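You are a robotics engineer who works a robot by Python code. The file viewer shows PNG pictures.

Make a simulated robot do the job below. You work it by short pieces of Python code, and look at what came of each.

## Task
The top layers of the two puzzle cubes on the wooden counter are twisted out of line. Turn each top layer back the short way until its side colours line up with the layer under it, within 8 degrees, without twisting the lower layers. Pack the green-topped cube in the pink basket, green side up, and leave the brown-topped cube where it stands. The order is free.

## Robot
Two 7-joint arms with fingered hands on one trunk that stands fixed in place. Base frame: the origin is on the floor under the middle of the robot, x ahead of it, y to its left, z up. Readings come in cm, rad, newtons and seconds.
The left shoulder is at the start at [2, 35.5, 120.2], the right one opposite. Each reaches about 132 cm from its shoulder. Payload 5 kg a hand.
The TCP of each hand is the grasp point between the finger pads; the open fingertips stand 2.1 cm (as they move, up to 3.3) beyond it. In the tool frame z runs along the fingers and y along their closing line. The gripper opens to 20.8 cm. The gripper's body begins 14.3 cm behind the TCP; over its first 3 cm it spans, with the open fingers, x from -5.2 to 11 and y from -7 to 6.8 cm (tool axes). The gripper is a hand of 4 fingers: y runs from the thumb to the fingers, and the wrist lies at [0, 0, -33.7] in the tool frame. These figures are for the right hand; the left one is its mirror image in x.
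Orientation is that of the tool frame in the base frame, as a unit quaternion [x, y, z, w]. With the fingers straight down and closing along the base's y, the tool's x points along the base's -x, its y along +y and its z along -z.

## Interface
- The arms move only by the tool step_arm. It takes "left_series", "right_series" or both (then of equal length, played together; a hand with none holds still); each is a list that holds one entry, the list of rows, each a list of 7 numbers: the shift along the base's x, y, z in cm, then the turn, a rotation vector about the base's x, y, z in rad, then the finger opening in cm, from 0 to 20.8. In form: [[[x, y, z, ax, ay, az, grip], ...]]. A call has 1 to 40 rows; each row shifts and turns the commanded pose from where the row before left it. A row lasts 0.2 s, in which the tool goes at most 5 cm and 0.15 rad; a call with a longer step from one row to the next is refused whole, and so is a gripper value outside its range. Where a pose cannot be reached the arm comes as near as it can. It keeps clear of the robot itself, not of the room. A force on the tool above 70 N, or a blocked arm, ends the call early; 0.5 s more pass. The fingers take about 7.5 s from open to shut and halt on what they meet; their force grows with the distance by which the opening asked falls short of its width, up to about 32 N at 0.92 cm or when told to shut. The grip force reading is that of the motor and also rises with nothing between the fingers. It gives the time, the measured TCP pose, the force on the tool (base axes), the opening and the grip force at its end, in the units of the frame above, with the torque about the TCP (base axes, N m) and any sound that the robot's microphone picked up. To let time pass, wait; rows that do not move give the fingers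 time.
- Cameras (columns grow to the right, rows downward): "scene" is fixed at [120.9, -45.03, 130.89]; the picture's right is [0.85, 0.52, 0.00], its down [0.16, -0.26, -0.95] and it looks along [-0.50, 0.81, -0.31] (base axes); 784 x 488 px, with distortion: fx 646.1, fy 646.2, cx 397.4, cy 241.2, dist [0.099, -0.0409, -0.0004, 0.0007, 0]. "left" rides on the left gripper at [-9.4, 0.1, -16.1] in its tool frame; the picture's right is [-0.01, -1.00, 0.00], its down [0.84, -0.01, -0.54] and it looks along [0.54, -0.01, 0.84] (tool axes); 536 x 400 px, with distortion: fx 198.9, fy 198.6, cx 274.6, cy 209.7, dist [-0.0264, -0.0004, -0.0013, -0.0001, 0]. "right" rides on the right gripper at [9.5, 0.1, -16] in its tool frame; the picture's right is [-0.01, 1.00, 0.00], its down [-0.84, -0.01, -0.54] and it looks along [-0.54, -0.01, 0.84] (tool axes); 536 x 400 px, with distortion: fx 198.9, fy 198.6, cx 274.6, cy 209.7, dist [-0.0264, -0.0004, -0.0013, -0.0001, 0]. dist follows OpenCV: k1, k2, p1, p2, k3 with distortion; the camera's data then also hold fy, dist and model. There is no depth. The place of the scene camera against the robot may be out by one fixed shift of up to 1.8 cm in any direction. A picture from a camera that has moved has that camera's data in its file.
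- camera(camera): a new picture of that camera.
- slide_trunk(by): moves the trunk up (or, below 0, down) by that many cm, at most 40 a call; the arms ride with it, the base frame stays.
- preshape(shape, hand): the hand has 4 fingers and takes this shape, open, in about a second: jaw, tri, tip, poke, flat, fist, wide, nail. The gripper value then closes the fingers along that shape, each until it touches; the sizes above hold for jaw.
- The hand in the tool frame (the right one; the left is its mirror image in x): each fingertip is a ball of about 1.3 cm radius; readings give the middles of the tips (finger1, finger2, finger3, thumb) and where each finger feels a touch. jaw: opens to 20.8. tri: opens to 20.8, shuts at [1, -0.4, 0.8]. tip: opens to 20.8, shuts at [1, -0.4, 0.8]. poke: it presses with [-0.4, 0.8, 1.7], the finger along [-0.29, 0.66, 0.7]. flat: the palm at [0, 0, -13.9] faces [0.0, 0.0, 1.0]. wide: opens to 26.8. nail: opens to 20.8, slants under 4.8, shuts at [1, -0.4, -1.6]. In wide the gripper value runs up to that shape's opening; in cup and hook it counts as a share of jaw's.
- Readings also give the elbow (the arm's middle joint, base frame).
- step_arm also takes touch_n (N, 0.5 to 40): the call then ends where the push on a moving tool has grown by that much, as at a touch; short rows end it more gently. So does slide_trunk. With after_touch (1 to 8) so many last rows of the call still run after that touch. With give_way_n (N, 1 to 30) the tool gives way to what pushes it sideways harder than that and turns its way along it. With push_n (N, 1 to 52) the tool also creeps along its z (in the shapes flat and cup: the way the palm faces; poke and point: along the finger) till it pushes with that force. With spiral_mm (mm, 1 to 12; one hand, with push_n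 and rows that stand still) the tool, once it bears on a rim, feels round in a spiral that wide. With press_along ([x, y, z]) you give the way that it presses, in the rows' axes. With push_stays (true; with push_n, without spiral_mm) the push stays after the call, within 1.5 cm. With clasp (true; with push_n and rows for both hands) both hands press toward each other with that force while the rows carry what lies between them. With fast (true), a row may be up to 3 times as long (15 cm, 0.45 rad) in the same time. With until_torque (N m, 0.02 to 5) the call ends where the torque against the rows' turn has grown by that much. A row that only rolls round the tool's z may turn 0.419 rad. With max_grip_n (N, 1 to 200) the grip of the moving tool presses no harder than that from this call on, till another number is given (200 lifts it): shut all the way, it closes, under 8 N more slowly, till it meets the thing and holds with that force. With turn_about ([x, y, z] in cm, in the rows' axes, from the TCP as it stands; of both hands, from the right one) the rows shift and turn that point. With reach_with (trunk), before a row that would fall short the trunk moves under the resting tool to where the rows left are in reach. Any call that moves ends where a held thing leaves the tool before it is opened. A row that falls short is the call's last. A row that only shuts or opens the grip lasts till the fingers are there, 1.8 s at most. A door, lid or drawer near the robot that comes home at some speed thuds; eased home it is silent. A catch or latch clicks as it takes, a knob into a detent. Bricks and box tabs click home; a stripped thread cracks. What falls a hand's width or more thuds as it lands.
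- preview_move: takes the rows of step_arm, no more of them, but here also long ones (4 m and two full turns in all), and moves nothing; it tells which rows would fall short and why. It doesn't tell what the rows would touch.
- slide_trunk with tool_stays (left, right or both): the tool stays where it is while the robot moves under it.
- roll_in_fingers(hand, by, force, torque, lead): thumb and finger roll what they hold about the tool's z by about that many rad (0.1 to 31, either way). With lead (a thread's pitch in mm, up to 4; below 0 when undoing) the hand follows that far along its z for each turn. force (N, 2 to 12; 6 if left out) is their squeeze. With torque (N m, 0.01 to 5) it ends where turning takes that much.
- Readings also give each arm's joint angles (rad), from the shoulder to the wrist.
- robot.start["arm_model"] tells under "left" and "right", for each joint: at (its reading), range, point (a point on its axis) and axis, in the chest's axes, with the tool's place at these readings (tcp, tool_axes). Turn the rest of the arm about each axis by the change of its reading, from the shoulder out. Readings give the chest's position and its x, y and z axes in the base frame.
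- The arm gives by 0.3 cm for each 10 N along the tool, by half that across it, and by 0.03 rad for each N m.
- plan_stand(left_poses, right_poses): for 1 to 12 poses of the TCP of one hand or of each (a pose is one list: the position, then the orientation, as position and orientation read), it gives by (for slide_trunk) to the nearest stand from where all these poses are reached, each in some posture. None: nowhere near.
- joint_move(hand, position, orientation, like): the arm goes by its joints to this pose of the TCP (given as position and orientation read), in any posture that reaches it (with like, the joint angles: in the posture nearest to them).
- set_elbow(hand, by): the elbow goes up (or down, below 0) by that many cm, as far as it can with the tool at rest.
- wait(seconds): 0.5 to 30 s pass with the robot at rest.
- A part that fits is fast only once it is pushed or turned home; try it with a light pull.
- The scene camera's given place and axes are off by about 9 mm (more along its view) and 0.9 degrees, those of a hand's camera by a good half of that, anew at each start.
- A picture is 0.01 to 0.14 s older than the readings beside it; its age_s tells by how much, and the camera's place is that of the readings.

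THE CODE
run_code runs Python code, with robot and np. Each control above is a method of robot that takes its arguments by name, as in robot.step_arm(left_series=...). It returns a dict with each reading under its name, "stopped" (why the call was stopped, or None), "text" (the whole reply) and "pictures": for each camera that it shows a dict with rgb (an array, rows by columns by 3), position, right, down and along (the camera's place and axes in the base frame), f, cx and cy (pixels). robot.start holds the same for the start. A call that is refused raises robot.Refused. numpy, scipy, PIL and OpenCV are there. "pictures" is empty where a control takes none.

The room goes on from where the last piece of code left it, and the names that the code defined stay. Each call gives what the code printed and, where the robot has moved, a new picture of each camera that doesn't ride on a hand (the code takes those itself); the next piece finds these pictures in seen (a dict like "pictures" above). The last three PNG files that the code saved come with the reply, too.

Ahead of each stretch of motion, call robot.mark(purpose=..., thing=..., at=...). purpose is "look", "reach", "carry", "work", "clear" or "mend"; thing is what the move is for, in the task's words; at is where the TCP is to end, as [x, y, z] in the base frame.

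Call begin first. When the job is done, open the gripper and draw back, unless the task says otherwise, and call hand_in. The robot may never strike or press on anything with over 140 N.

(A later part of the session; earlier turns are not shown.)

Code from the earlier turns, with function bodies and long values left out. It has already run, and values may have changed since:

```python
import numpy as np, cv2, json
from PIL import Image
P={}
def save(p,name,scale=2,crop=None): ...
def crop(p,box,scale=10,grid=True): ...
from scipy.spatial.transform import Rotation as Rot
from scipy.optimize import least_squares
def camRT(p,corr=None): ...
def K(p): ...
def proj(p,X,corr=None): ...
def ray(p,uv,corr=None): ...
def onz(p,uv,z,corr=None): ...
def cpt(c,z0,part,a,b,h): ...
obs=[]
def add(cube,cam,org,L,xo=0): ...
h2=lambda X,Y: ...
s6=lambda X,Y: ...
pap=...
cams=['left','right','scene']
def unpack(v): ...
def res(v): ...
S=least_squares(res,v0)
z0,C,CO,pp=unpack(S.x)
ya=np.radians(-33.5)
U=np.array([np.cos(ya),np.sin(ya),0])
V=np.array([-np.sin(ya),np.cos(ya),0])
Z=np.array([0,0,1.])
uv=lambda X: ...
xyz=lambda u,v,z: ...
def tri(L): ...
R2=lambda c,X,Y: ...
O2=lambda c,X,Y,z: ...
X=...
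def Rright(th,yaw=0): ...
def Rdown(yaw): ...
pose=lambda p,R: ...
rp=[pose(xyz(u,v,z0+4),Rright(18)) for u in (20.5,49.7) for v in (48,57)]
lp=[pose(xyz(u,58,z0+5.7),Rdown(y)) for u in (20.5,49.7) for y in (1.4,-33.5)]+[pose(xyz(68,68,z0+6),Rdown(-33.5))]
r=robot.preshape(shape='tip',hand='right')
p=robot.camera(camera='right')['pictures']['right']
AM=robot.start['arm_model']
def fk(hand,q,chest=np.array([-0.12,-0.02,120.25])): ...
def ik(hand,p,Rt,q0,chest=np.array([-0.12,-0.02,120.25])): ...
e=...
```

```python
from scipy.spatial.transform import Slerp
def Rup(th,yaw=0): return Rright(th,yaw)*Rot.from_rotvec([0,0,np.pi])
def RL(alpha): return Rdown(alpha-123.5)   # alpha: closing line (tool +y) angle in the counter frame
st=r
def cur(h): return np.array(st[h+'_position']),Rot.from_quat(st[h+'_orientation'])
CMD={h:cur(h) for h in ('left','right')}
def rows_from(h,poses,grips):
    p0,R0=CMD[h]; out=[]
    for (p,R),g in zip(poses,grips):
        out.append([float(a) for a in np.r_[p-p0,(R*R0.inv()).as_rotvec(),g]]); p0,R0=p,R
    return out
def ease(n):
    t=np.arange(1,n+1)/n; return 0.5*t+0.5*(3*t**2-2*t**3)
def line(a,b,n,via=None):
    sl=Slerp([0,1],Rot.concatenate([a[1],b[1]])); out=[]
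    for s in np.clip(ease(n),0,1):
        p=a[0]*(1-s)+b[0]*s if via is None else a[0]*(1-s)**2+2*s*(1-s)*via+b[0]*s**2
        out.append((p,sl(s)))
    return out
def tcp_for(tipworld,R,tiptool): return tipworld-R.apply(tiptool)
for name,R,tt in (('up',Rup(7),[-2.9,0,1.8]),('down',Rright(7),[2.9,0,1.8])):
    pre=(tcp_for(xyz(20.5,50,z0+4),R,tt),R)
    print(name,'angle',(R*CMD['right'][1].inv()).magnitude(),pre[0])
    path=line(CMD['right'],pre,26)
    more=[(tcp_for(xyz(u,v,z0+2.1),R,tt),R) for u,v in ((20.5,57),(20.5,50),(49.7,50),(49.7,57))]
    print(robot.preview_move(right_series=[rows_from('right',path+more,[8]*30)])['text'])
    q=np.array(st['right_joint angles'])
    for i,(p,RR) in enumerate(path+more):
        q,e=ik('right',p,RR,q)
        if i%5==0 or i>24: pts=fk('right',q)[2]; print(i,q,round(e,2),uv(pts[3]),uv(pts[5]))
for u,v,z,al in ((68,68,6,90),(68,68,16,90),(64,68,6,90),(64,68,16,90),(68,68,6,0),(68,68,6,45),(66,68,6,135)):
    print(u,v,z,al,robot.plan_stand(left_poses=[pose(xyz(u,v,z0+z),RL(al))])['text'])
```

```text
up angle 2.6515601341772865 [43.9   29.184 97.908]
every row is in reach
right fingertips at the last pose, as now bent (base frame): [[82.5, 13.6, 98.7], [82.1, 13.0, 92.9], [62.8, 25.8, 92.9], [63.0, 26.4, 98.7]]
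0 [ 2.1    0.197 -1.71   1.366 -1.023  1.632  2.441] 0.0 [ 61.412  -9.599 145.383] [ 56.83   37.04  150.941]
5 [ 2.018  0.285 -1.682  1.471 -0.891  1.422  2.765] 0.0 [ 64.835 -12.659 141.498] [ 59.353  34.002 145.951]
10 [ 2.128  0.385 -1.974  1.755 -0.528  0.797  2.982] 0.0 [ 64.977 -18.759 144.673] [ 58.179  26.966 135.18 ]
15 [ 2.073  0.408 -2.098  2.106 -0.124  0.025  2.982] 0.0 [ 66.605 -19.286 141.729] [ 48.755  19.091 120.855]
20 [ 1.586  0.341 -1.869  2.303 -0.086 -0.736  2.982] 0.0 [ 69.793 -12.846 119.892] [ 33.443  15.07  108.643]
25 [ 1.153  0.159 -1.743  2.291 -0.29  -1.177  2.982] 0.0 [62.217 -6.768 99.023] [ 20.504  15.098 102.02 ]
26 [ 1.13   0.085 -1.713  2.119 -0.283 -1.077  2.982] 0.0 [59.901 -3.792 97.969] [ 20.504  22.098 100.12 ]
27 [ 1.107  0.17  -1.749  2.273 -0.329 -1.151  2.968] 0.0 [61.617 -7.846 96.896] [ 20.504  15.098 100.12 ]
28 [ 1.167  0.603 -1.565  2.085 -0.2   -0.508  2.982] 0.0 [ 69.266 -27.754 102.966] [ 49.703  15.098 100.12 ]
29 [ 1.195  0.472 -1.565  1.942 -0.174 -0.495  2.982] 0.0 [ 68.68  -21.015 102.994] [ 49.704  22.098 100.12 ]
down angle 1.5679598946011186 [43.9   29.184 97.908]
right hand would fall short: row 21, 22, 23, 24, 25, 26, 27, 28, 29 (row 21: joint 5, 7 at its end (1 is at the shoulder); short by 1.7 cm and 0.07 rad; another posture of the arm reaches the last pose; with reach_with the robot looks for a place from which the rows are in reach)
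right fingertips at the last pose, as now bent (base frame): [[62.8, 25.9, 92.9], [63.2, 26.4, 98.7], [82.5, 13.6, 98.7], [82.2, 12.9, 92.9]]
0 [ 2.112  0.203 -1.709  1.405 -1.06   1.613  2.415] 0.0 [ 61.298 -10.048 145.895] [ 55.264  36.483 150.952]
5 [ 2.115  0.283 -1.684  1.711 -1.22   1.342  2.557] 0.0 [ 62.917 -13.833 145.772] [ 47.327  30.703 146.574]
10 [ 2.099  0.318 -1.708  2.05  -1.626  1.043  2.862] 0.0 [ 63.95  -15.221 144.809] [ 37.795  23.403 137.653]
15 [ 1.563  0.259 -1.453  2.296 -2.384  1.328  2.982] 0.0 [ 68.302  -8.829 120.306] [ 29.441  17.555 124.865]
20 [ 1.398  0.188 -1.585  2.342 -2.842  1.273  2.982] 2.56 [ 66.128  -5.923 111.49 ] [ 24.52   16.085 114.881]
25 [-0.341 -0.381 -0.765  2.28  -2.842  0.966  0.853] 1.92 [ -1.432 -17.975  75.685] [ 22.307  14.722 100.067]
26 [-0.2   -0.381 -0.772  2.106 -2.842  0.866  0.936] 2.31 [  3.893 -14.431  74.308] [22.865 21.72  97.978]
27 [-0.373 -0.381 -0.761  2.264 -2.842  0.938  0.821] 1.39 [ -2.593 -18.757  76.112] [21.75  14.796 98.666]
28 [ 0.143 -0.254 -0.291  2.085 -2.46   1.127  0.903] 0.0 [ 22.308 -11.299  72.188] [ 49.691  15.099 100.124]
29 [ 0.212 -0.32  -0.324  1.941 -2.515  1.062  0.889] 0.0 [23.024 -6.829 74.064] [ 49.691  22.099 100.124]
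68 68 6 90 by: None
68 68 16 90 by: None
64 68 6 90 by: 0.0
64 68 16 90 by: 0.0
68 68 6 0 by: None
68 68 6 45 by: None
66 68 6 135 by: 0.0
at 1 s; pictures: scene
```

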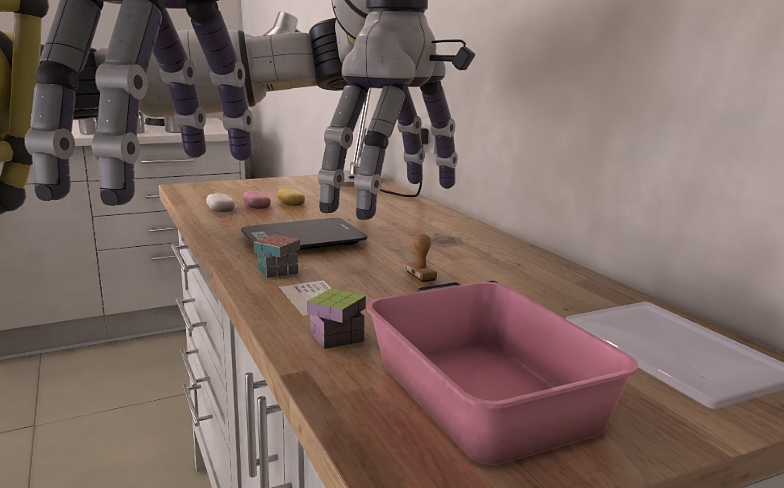

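```python
RH=Rup(7); tR=np.array([-2.9,0,1.8]); RP=RL(80); tL=np.array([-2.9,-5.3,1.95])
n=26
pr=line(CMD['right'],(tcp_for(xyz(20.5,51,z0+2.9),RH,tR),RH),n)
pl=line(CMD['left'],(tcp_for(xyz(20.5-1.2,58+5.6,z0+12),RP,tL),RP),n)
gs=[max(8,20.8-0.55*(i+1)) for i in range(n)]
for i in range(0,n,2):
    g=min(20.8,gs[i]+2)/2+1.3
    T=np.array([uv(pr[i][0]+pr[i][1].apply([a,b*g,1.5]))-[0,0,z0] for a in (2.9,-2.9) for b in (1,-1)])
    TL=np.array([uv(pl[i][0]+pl[i][1].apply([a,b*g,1.5]))-[0,0,z0] for a in (2.9,-2.9) for b in (1,-1)])
    print(i,T[T[:,2].argmin()],T[:,1].max().round(1),TL[:,1].min().round(1),TL[:,2].min().round(1))
rr=rows_from('right',pr,gs); rl=rows_from('left',pl,gs)
print(max(np.linalg.norm(x[3:6]) for x in rr))
print(robot.preview_move(right_series=[rr],left_series=[rl])['text'])
```

```text
0 [66.309 32.161 24.441] 47.2 58.7 16.9
2 [63.492 31.823 22.144] 48.6 58.5 16.7
4 [59.473 31.894 19.447] 49.9 58.6 16.4
6 [54.557 32.44  16.617] 50.9 58.9 16.0
8 [49.061 33.454 13.852] 51.6 59.3 15.6
10 [43.258 34.985 11.338] 51.9 59.7 15.2
12 [37.472 36.999  9.197] 51.9 60.2 14.7
14 [32.014 39.374  7.474] 51.8 60.8 14.3
16 [27.139 41.927  6.142] 51.9 61.4 13.9
18 [23.013 44.451  5.125] 51.8 62.0 13.5
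20 [19.706 46.755  4.332] 51.6 62.3 13.1
22 [17.219 48.688  3.688] 51.5 62.7 12.8
24 [15.042 50.138  3.141] 51.4 62.7 12.5
0.1273279900572166
every row is in reach
left fingertips at the last pose, as now bent (base frame): [[62.9, 54.7, 103.9], [58.7, 58.7, 103.9], [42.6, 41.7, 103.9], [46.8, 37.7, 103.9]]
right fingertips at the last pose, as now bent (base frame): [[54.8, 24.7, 99.5], [54.4, 24.1, 93.8], [35.1, 36.9, 93.8], [35.4, 37.5, 99.5]]
at 1 s; pictures: scene
```

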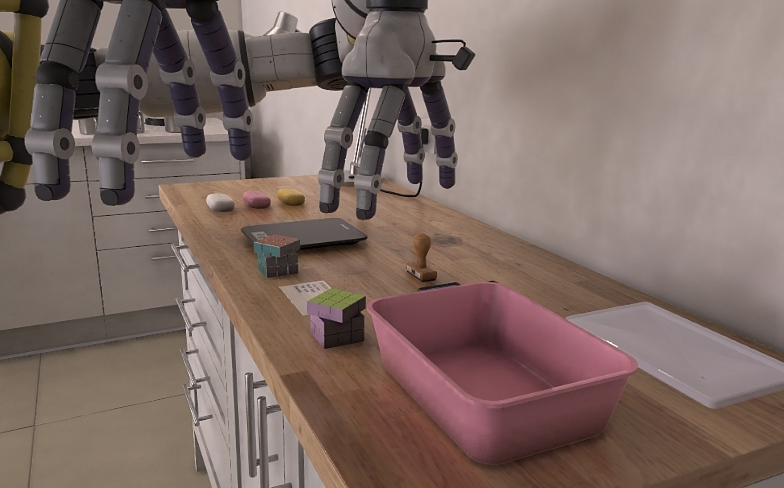

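```python
GR={'left':20.8,'right':20.8}
def tips(h,s=None):
    s=s or st
    return np.array(s[h+'_position'])+Rot.from_quat(s[h+'_orientation']).apply(np.array(s[h+'_fingertips']))
def go(left=None,right=None,gl=None,gr=None,**kw):
    global st
    a={}
    for h,path,g in (('left',left,gl),('right',right,gr)):
        if path is None: continue
        if g is None: g=GR[h]
        if np.isscalar(g): g=[g]*len(path)
        a[h+'_series']=[rows_from(h,path,g)]
    st=robot.step_arm(**a,**kw)
    for h,path in (('left',left),('right',right)):
        if path is None: continue
        GR[h]=a[h+'_series'][0][-1][6]
        CMD[h]=path[-1] if not st['stopped'] else cur(h)
    print(st['text'])
    for h in ('left','right'):
        print(h,'err',cur(h)[0]-CMD[h][0],(cur(h)[1]*CMD[h][1].inv()).as_rotvec(),'tips uvz',[list((uv(t)-[0,0,z0]).round(2).tolist()) for t in tips(h)])
SH=[(dict(P),robot.start)]
def shots():
    d={c:robot.camera(camera=c)['pictures'][c] for c in cams}; SH.append((d,st)); print('shot',len(SH)-1); return d
robot.mark(purpose='reach',thing='brown-topped cube',at=[float(a) for a in pr[-1][0]])
go(left=pl,right=pr,gl=gs,gr=gs)
d=shots(); save(d['left'],'l.png',2); save(d['right'],'r.png',2); save(d['scene'],'s.png',4,(130,130,430,330))
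```

```text
clock: 6.6
left_position: [52.72, 48.15, 104.84]
left_orientation: [0.37, 0.929, -0.003, 0.001]
left_force: [-0.4, 0.4, 0.4]
left_torque: [0.01, 0.04, 0.0]
left_grip_width: 7.95
left_finger_force: 0.1
left_shape: jaw
left_fingertips: [[-2.94, 5.29, 0.86], [2.95, 5.25, 0.9], [2.91, -5.18, 0.73], [-2.9, -5.25, 0.78]]
left_joint angles: [1.782, 1.218, -1.414, 2.098, -1.319, 1.833, -1.412]
left_elbow: [22.58, 82.15, 125.22]
right_position: [44.48, 30.13, 96.72]
right_orientation: [0.662, 0.356, 0.58, -0.314]
right_force: [-0.7, -0.2, -1.5]
right_torque: [0.13, -0.11, -0.1]
right_grip_width: 7.91
right_finger_force: 0.1
right_shape: tip
right_fingertips: [[2.97, 5.23, 0.89], [-2.99, 5.24, 0.91], [-2.92, -5.2, 0.8], [2.85, -5.18, 0.78]]
right_joint angles: [0.93, 0.169, -1.593, 2.26, -0.278, -1.096, 2.745]
right_elbow: [42.41, -40.32, 89.61]
left joints allow a turn about the tool's z of: [1.571, -4.363]
right joints allow a turn about the tool's z of: [1.745, -2.618]
trunk travel left (down, up): [-58.0, 4.1]
chest position: [-0.12, -0.02, 120.24]
chest axes: [[1.0, 0.0, -0.0007], [0.0, 1.0, 0.0], [0.0007, 0.0, 1.0]]
left err [-0.022 -0.073  0.079] [-0.006  0.     0.001] tips uvz [[21.2, 73.95, 13.16], [15.39, 74.92, 13.09], [13.63, 64.65, 13.31], [19.34, 63.57, 13.29]]
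right err [ 0.028  0.112 -0.088] [-0.005  0.007  0.003] tips uvz [[25.7, 50.96, 8.72], [25.69, 50.21, 2.81], [15.25, 50.07, 2.92], [15.29, 50.8, 8.65]]
shot 1
at 7 s; pictures: scene, l.png, r.png, s.png
```

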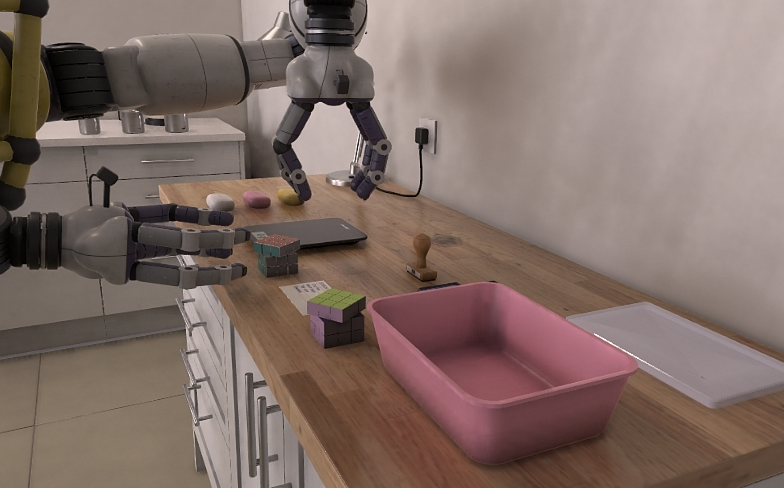

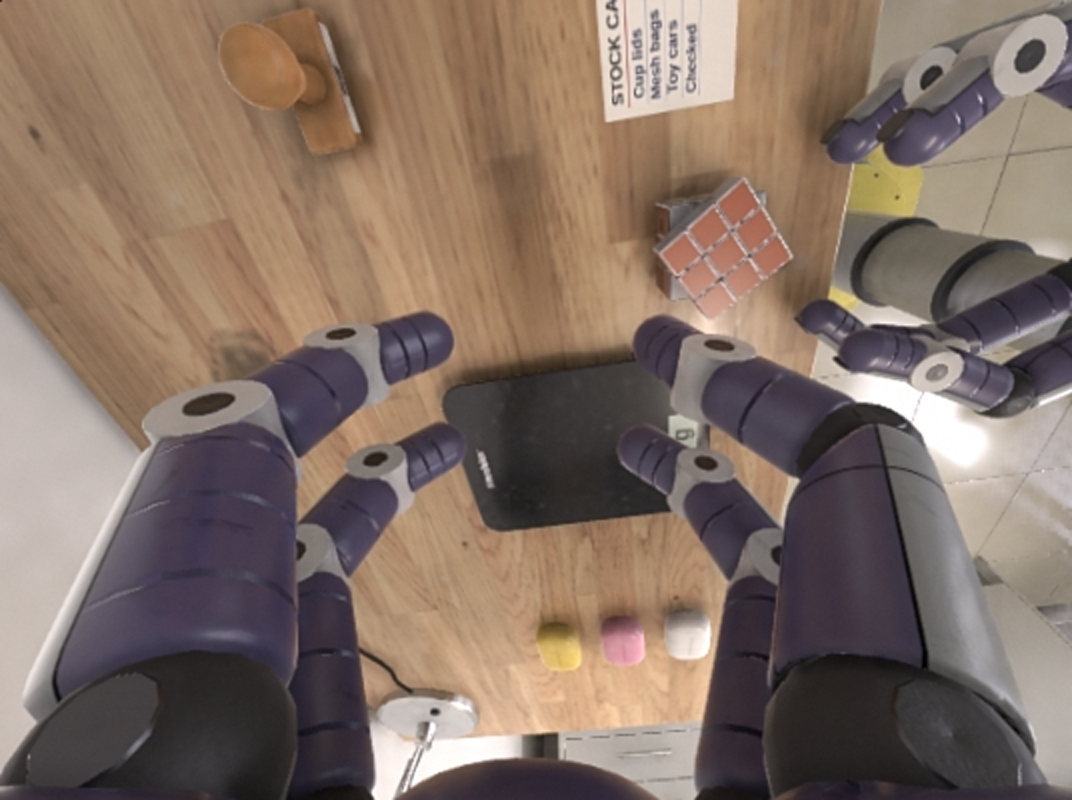

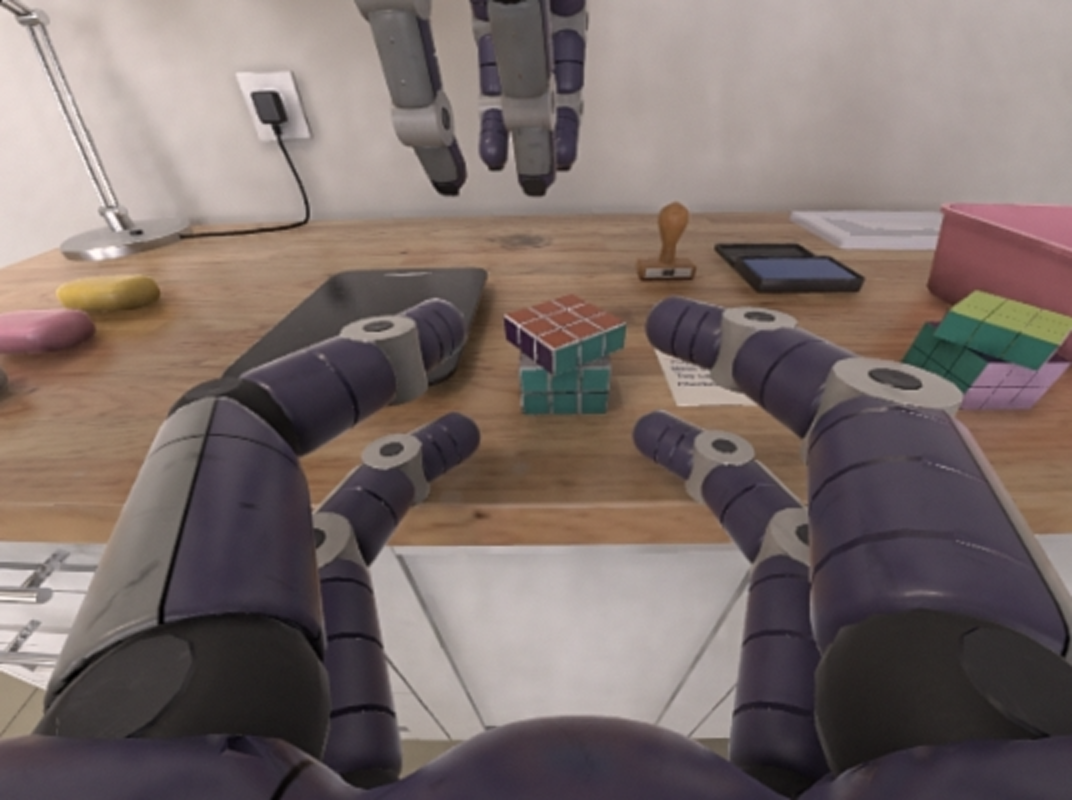

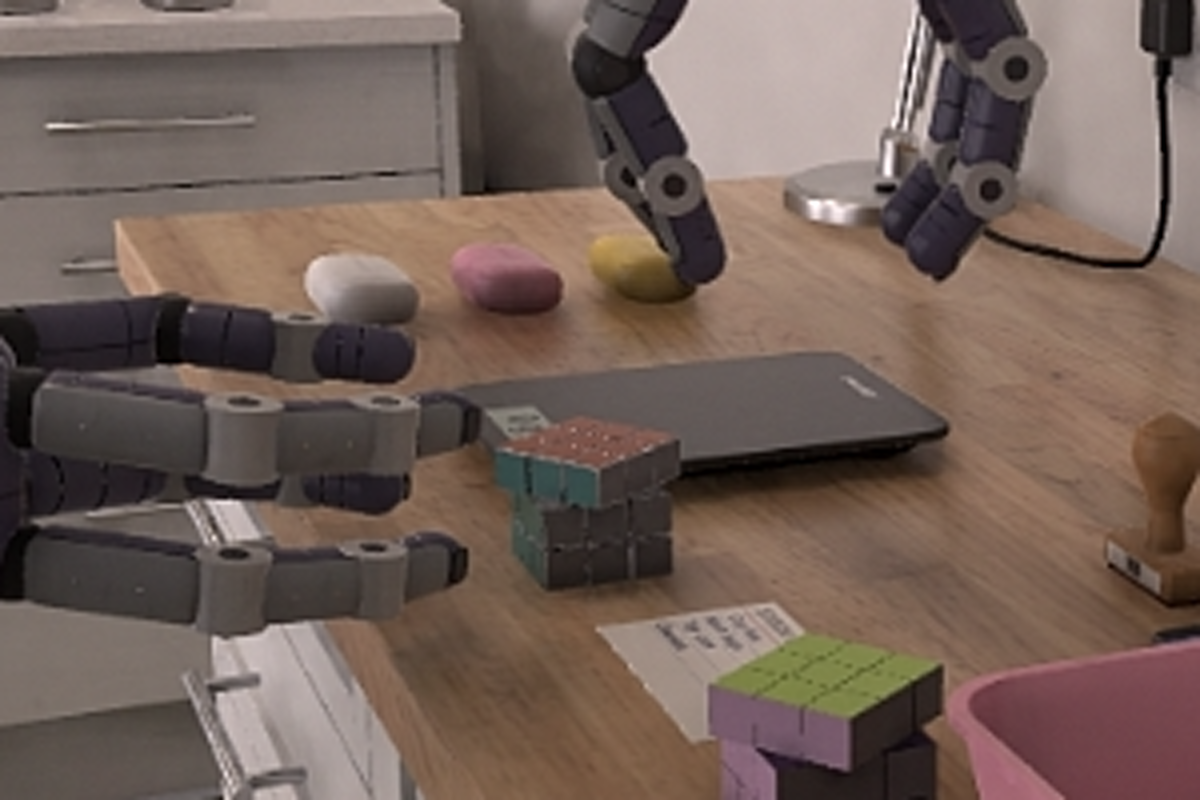

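```python
def draw(p,box,scale,corr,cubes=(),state=None,zz=None):
    im=crop(p,box,scale); zz=z0 if zz is None else zz
    tf=lambda q:((q-np.array(box[:2])+.5)*scale)
    for c in cubes:
        for part,hs in (('b',(0,1,2)),('t',(2,3))):
            for h in hs:
                for a,b in ((1,1),(1,-1),(-1,-1),(-1,1)):
                    q=tf(proj(p,cpt(c,zz,part,a,b,h),corr)[0]); cv2.circle(im,tuple(int(round(x)) for x in q),2,(0,255,0) if part=='t' else (255,255,0),-1)
    if state is not None:
        R,t=camRT(p,corr)
        for h in ('left','right'):
            for X in tips(h,state):
                dd=X-t; L=np.linalg.norm(dd); dd/=L
                if dd@R[:,2]<0.4: continue
                e1=np.cross(dd,R[:,0]); e1/=np.linalg.norm(e1); e2=np.cross(dd,e1); an=np.linspace(0,2*np.pi,25)[:,None]
                for q in tf(proj(p,X+1.3*(np.cos(an)*e1+np.sin(an)*e2),corr)):
                    if np.abs(q).max()<1e4: cv2.circle(im,tuple(int(round(x)) for x in q),1,(0,255,255),-1)
    return im
d,s1=SH[1]
Image.fromarray(draw(d['right'],(200,135,360,245),10,CO['right'],C,s1)).save('r.png')
Image.fromarray(draw(d['left'],(300,45,480,195),8,CO['left'],C,s1)).save('l.png')
Image.fromarray(draw(d['scene'],(205,170,385,295),8,CO['scene'],C,s1)).save('s.png')
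```

```text
at 7 s; pictures: r.png, l.png, s.png
```

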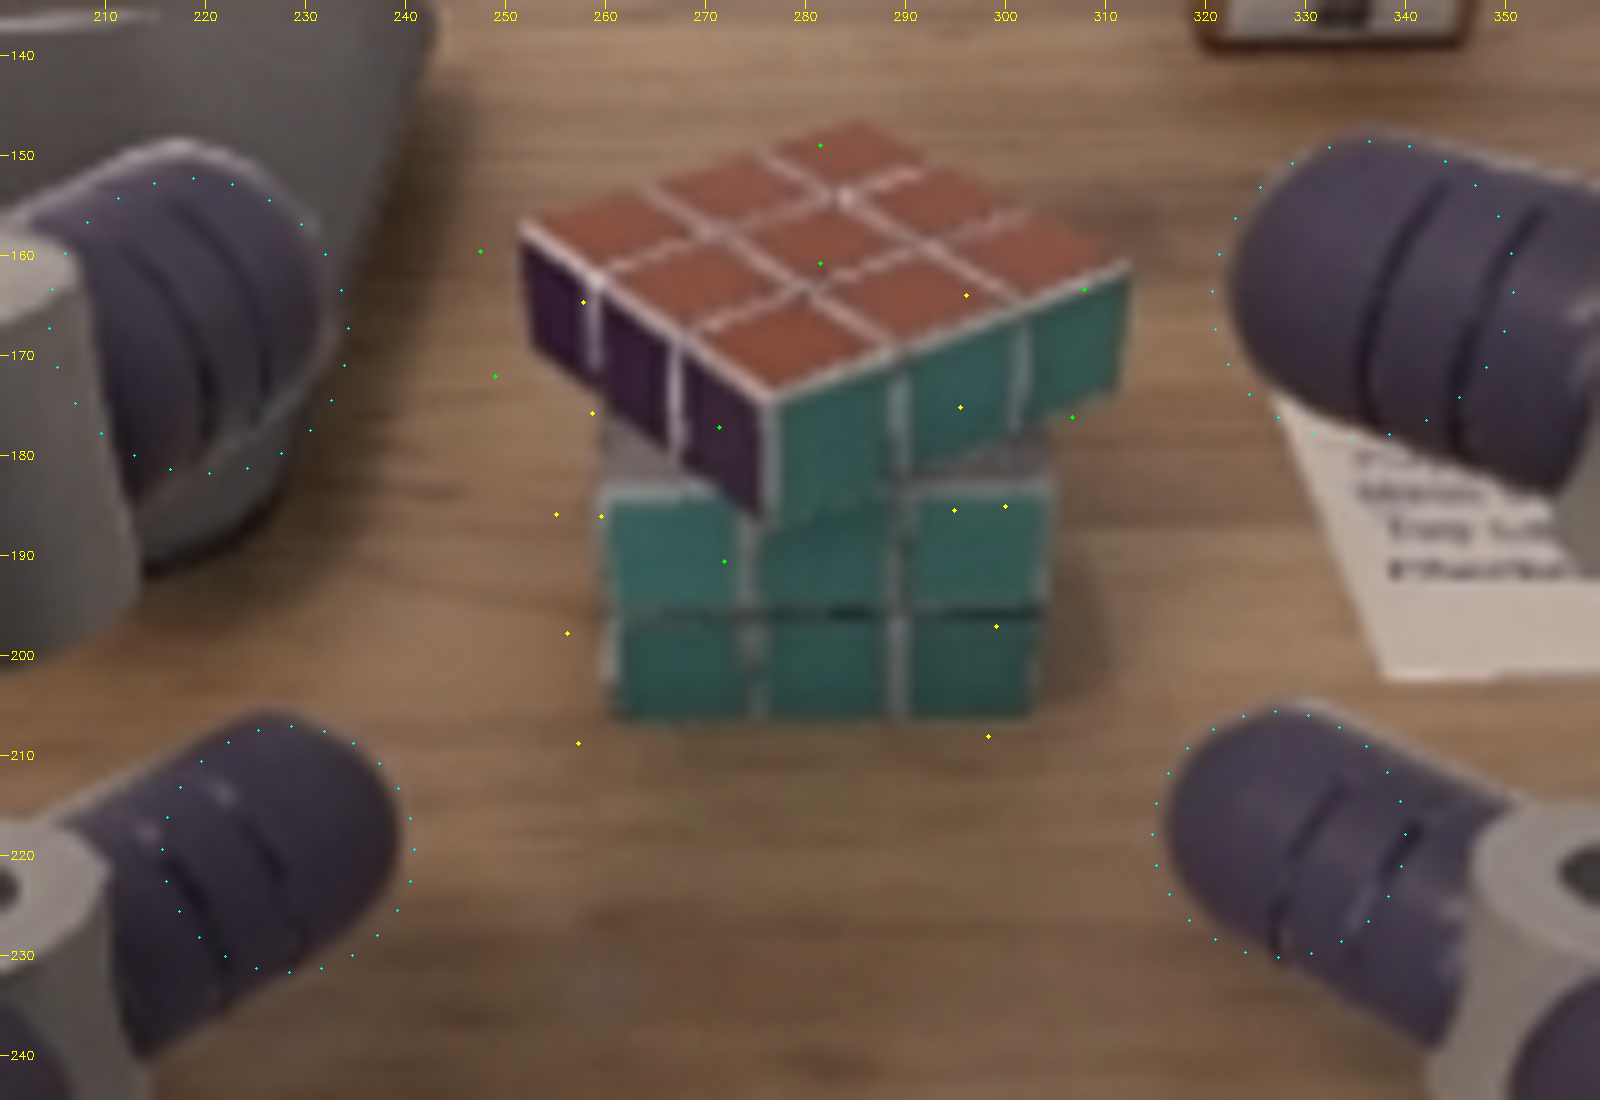

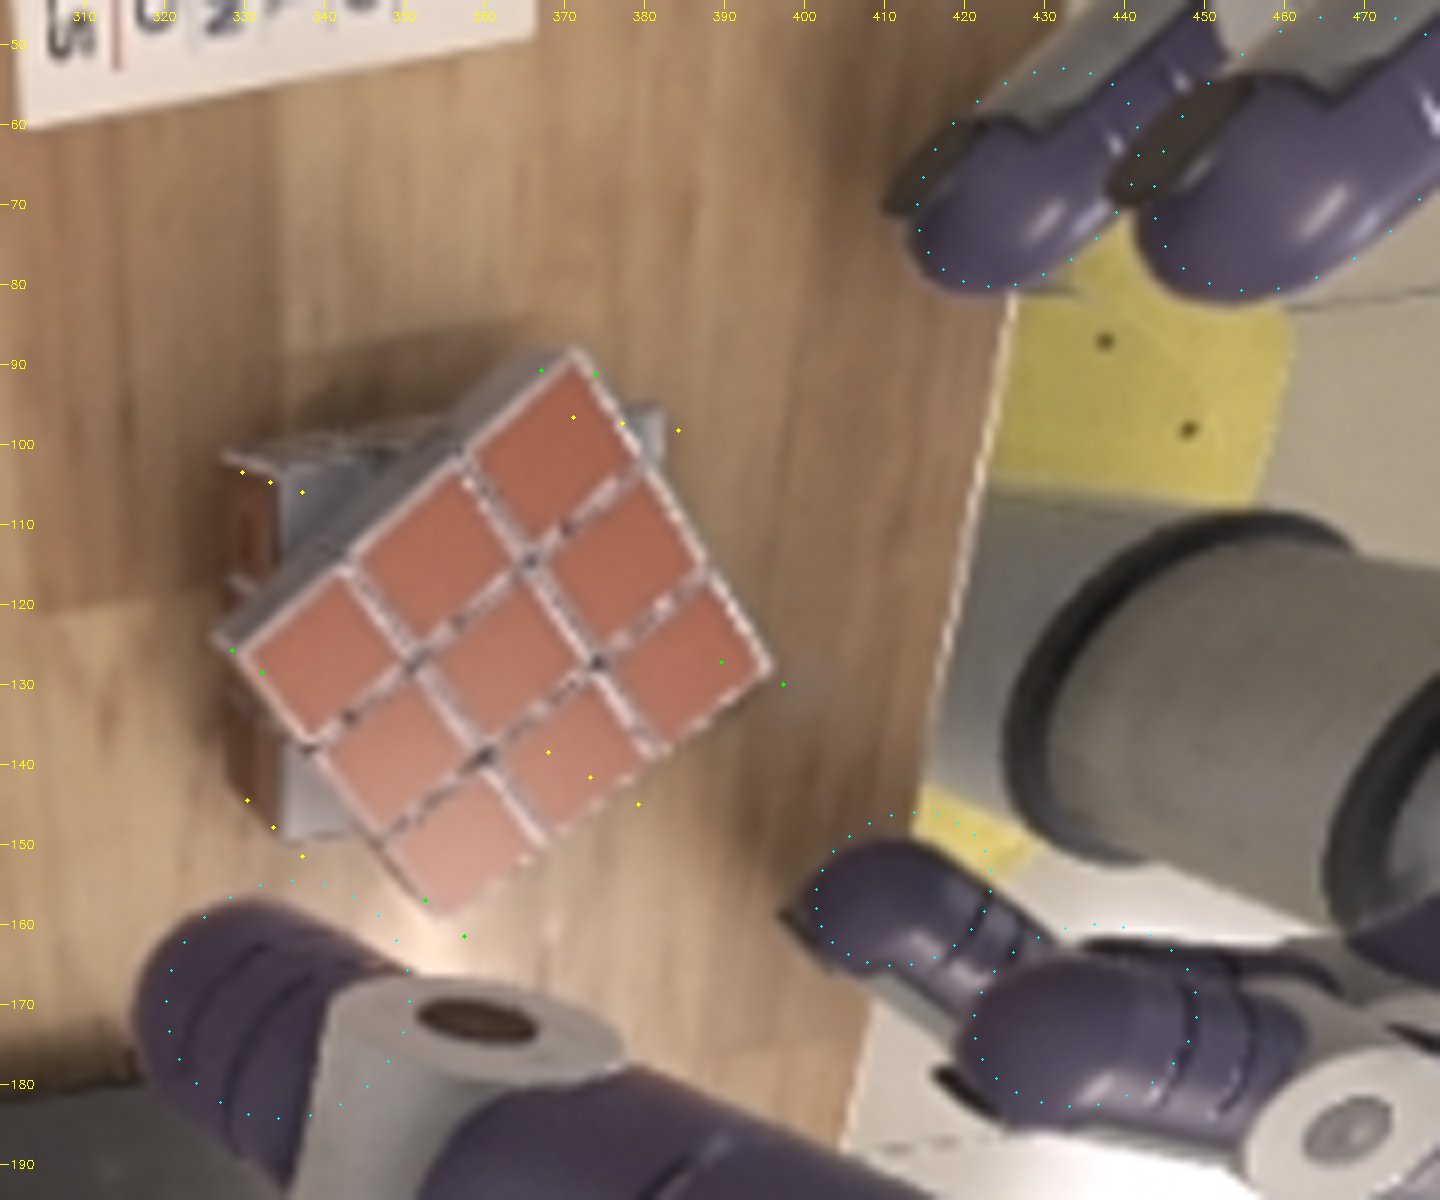

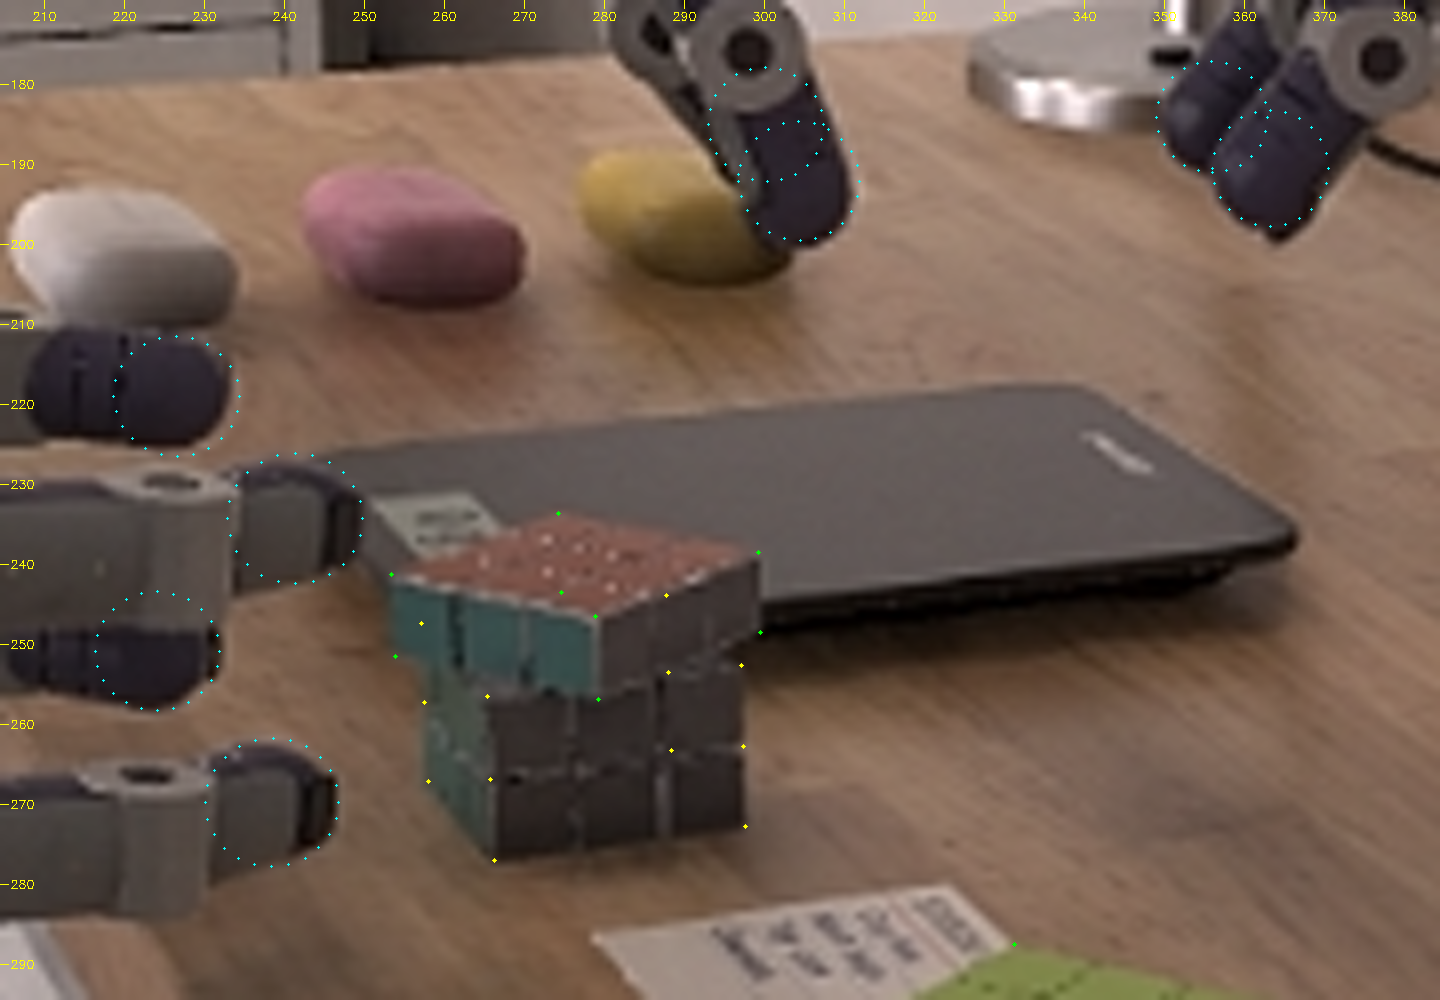

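```python
Image.fromarray(draw(d['right'],(430,90,536,215),10,CO['right'],C,s1)).save('r.png')
Image.fromarray(draw(d['left'],(185,145,365,250),8,CO['left'],(),s1)).save('l.png')
Image.fromarray(draw(P['left'],(300,0,536,130),6,CO['left'],())).save('s.png')
```

```text
at 7 s; pictures: r.png, l.png, s.png
```

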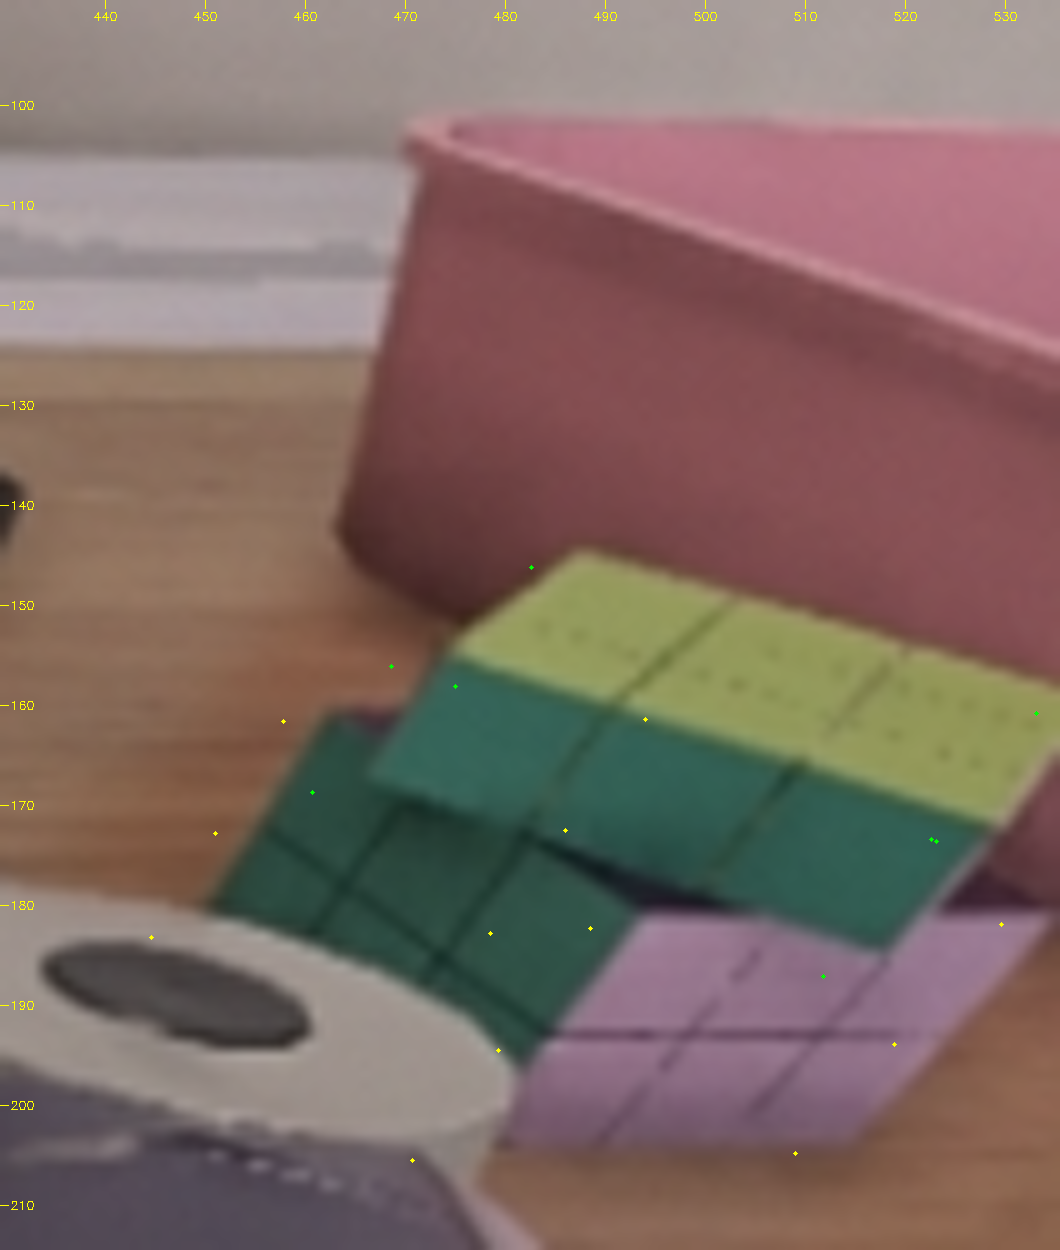

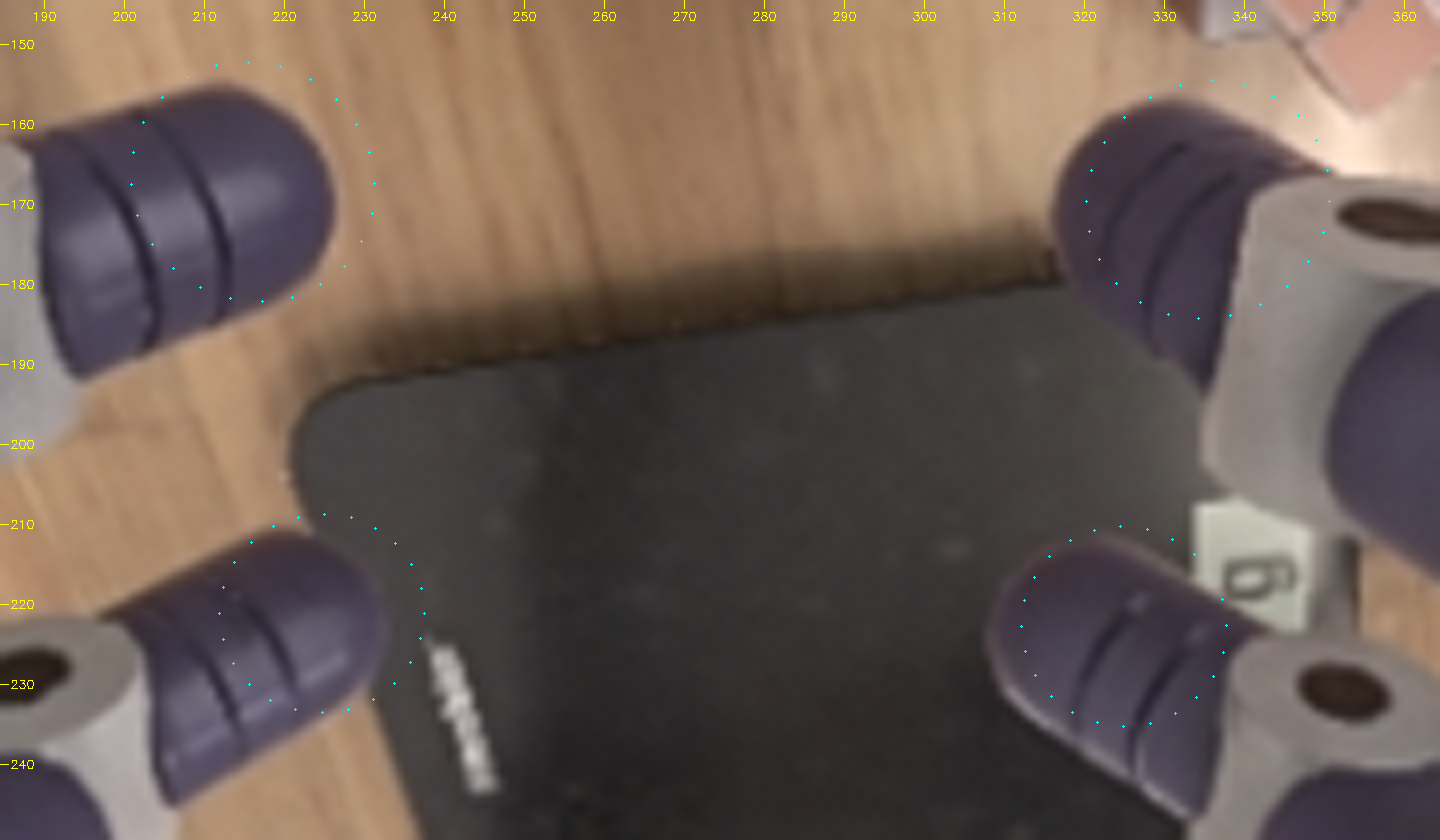

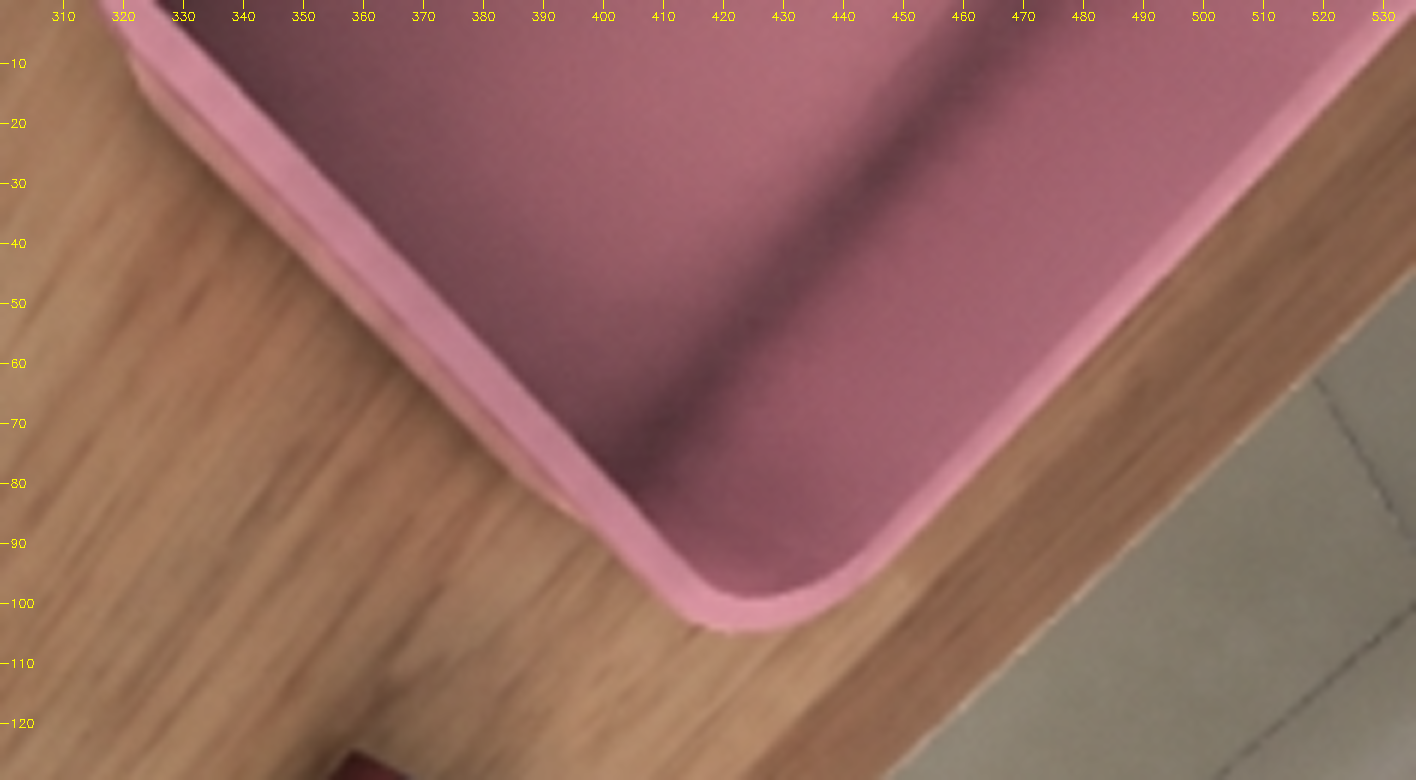

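```python
OB=[(0,)+o for o in obs]; TP=[]
def addc(shot,cube,cam,org,sc,L):
    for part,a,b,h,X,Y in L: OB.append((shot,cube,cam,part,a,b,h,np.array([org[0]+X/sc-.5,org[1]+Y/sc-.5])))
def addt(shot,cam,org,sc,hand,i,L):
    for X,Y in L: TP.append((shot,cam,hand,i,np.array([org[0]+X/sc-.5,org[1]+Y/sc-.5])))
t3=1/3
addc(1,1,'right',(200,135),10,[('t',-1,1,3,518,224),('t',1,1,3,858,119),('t',1,-1,3,1134,262),('t',-1,-1,3,768,402),('t',-1,1,2,532,350),('t',1,-1,2,1120,390),('t',-1,-1,2,770,532),('b',-1,-1,2,596,486),('b',1,-1,2,1056,482),('b',-1,-1,0,612,722),('b',1,-1,0,1034,718),('b',1,-1,1,1045,610),('b',-1,-1,1,603,614),('t',t3,t3,3,843,196),('t',-t3,t3,3,715,232),('t',t3,-t3,3,925,248),('t',-t3,-t3,3,800,290)])
addc(1,1,'left',(300,45),8,[('t',1,-1,3,577,345),('t',-1,-1,3,775,667),('t',-1,1,3,443,918),('t',1,1,3,232,655),('t',1,1,2,208,636),('b',1,1,0,220,452),('b',1,1,2,278,468),('b',-1,1,2,283,842),('b',1,-1,2,664,408),('t',t3,-t3,3,530,560),('t',t3,t3,3,415,661),('t',-t3,-t3,3,598,663),('t',-t3,t3,3,484,757)])
addc(1,0,'right',(430,90),10,[('t',1,1,3,580,548),('t',-1,1,3,447,654),('t',-1,-1,3,997,826),('t',-1,1,2,366,780),('t',-1,-1,2,885,955),('b',-1,1,2,330,711),('b',-1,-1,2,642,914),('b',1,-1,2,1058,910),('b',1,-1,0,852,1143),('b',-1,-1,1,550,1036)])
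o=(200,135)
addt(1,'right',o,10,'right',3,[(333,295),(315,215),(320,370)]);addt(1,'right',o,10,'right',0,[(1228,285),(1265,180),(1360,127),(1265,390)])
addt(1,'right',o,10,'right',2,[(402,830),(370,755),(280,710),(365,925)]);addt(1,'right',o,10,'right',1,[(1165,825),(1200,740),(1295,698),(1200,915)])
o=(300,45)
addt(1,'left',o,8,'left',3,[(135,1005),(170,930),(245,900),(165,1090)]);addt(1,'left',o,8,'right',1,[(905,245),(935,285),(985,297)]);addt(1,'left',o,8,'right',0,[(1135,235),(1170,288),(1235,305)])
addt(1,'left',o,8,'right',2,[(800,905),(830,855),(885,838),(870,978)]);addt(1,'left',o,8,'right',3,[(955,1045),(1000,978),(1060,960),(1050,1128)])
o=(185,145)
addt(1,'left',o,8,'left',0,[(225,85),(305,125),(337,205),(300,285)]);addt(1,'left',o,8,'left',1,[(290,529),(360,560),(388,620),(360,688)]);addt(1,'left',o,8,'left',2,[(1095,533),(1020,565),(987,630),(1010,700)])
o=(205,170)
addt(1,'scene',o,8,'left',3,[(852,190),(805,248),(838,230)]);addt(1,'scene',o,8,'left',0,[(1213,172),(1228,215)]);addt(1,'scene',o,8,'left',1,[(1163,120)])
addt(1,'scene',o,8,'right',3,[(228,390),(175,447),(175,330)]);addt(1,'scene',o,8,'right',2,[(218,655),(160,708)]);addt(1,'scene',o,8,'right',1,[(272,743)]);addt(1,'scene',o,8,'right',0,[(295,463)])
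PAP=[[(0,c,q) for c,q in L] for L in pap]
PAP[1]+=[(1,'left',np.array([300+537/8-.5,45+38/8-.5])),(1,'right',np.array([200+138.5-.5,135+68.3-.5]))]; PAP[3]+=[(1,'left',np.array([300+24/8-.5,45+131/8-.5]))]
keys=[(0,'left'),(0,'right'),(1,'left'),(1,'right')]
def res2(v):
    z0,C,co,pp=unpack(v[:37]); rb=v[37]; ex={k:v[38+6*i:44+6*i] for i,k in enumerate(keys)}; r=[]
    cc=lambda s,c:co[c]+ex.get((s,c),0)
    for s,cube,cam,part,a,b,h,q in OB: r+=list((proj(SH[s][0][cam],cpt(C[cube],z0,part,a,b,h),cc(s,cam))[0]-q)/0.45)
    for q,L in zip(pp,PAP):
        for s,cam,w in L: r+=list((proj(SH[s][0][cam],[q[0],q[1],z0],cc(s,cam))[0]-w)/0.8)
    for s,cam,hand,i,q in TP:
        t,dd=ray(SH[s][0][cam],q,cc(s,cam)); r.append((np.linalg.norm(np.cross(tips(hand,SH[s][1])[i]-t,dd))-rb)/0.12)
    for c in cams:
        k=1 if c=='scene' else .55
        r+=list(co[c][:3]/((1.0 if c=='scene' else .3)))+list(co[c][3:]/(0.01*k))
    for k in keys: r+=list(ex[k][:3]/.05)+list(ex[k][3:]/.002)
    return np.array(r)
S2=least_squares(res2,np.r_[S.x,1.25,np.zeros(24)],loss='soft_l1'); z0,C,CO,pp=unpack(S2.x[:37])
sd=np.sqrt(np.diag(np.linalg.inv(S2.jac.T@S2.jac)))
print(z0,[np.r_[uv(np.r_[c[:2],0])[:2],c[2],np.degrees(c[3:])+33.5] for c in C],CO,S2.x[37:],np.sqrt(np.mean(S2.fun**2)),sd[:11],sep='\n')
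for zz in (7.5,8,8.5):
    print(zz,'rim left',[uv(onz(P['left'],np.array([300+X/6-.5,Y/6-.5]),z0+zz,CO['left']))[:2] for X,Y in ((130,48),(400,335),(680,615),(740,633),(820,610),(900,555),(1400,25))])
    print(zz,'rim right',[uv(onz(d['right'],np.array([430+X/10-.5,90+Y/10-.5]),z0+zz,CO['right']))[:2] for X,Y in ((450,158),(1050,358),(800,118))])
```

```text
90.9730352865127
[array([49.956, 58.008,  5.552, -0.066, 34.952]), array([20.997, 58.016,  5.518,  0.013, 35.169])]
{'left': array([ 0.392,  0.031,  0.115,  0.001, -0.001, -0.002]), 'right': array([-0.154,  0.373,  0.274, -0.002, -0.001, -0.001]), 'scene': array([ 0.293,  1.69 ,  0.529,  0.017,  0.022, -0.019])}
[ 1.256 -0.021  0.013 -0.003 -0.    -0.001  0.001 -0.013  0.024 -0.006 -0.001 -0.     0.001  0.031 -0.012  0.006  0.     0.001 -0.001  0.009 -0.015
  0.012  0.001 -0.    -0.002]
0.676048372756433
[0.049 0.057 0.071 0.022 0.006 0.005 0.034 0.035 0.02  0.006 0.004]
7.5 rim left [array([57.639, 74.969]), array([57.516, 68.428]), array([57.668, 60.37 ]), array([58.187, 59.082]), array([59.4  , 58.107]), array([60.92 , 57.665]), array([70.83 , 57.789])]
7.5 rim right [array([58.744, 76.073]), array([59.008, 64.345]), array([69.746, 80.037])]
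8 rim left [array([57.491, 74.969]), array([57.369, 68.551]), array([57.518, 60.643]), array([58.028, 59.379]), array([59.219, 58.422]), array([60.71 , 57.988]), array([70.435, 58.11 ])]
8 rim right [array([56.65 , 73.823]), array([56.9  , 62.735]), array([67.052, 77.571])]
8.5 rim left [array([57.342, 74.97 ]), array([57.223, 68.673]), array([57.369, 60.916]), array([57.869, 59.676]), array([59.037, 58.737]), array([60.5  , 58.312]), array([70.04 , 58.431])]
8.5 rim right [array([54.556, 71.573]), array([54.792, 61.125]), array([64.358, 75.105])]
at 7 s; pictures: none, as the robot has not moved
```

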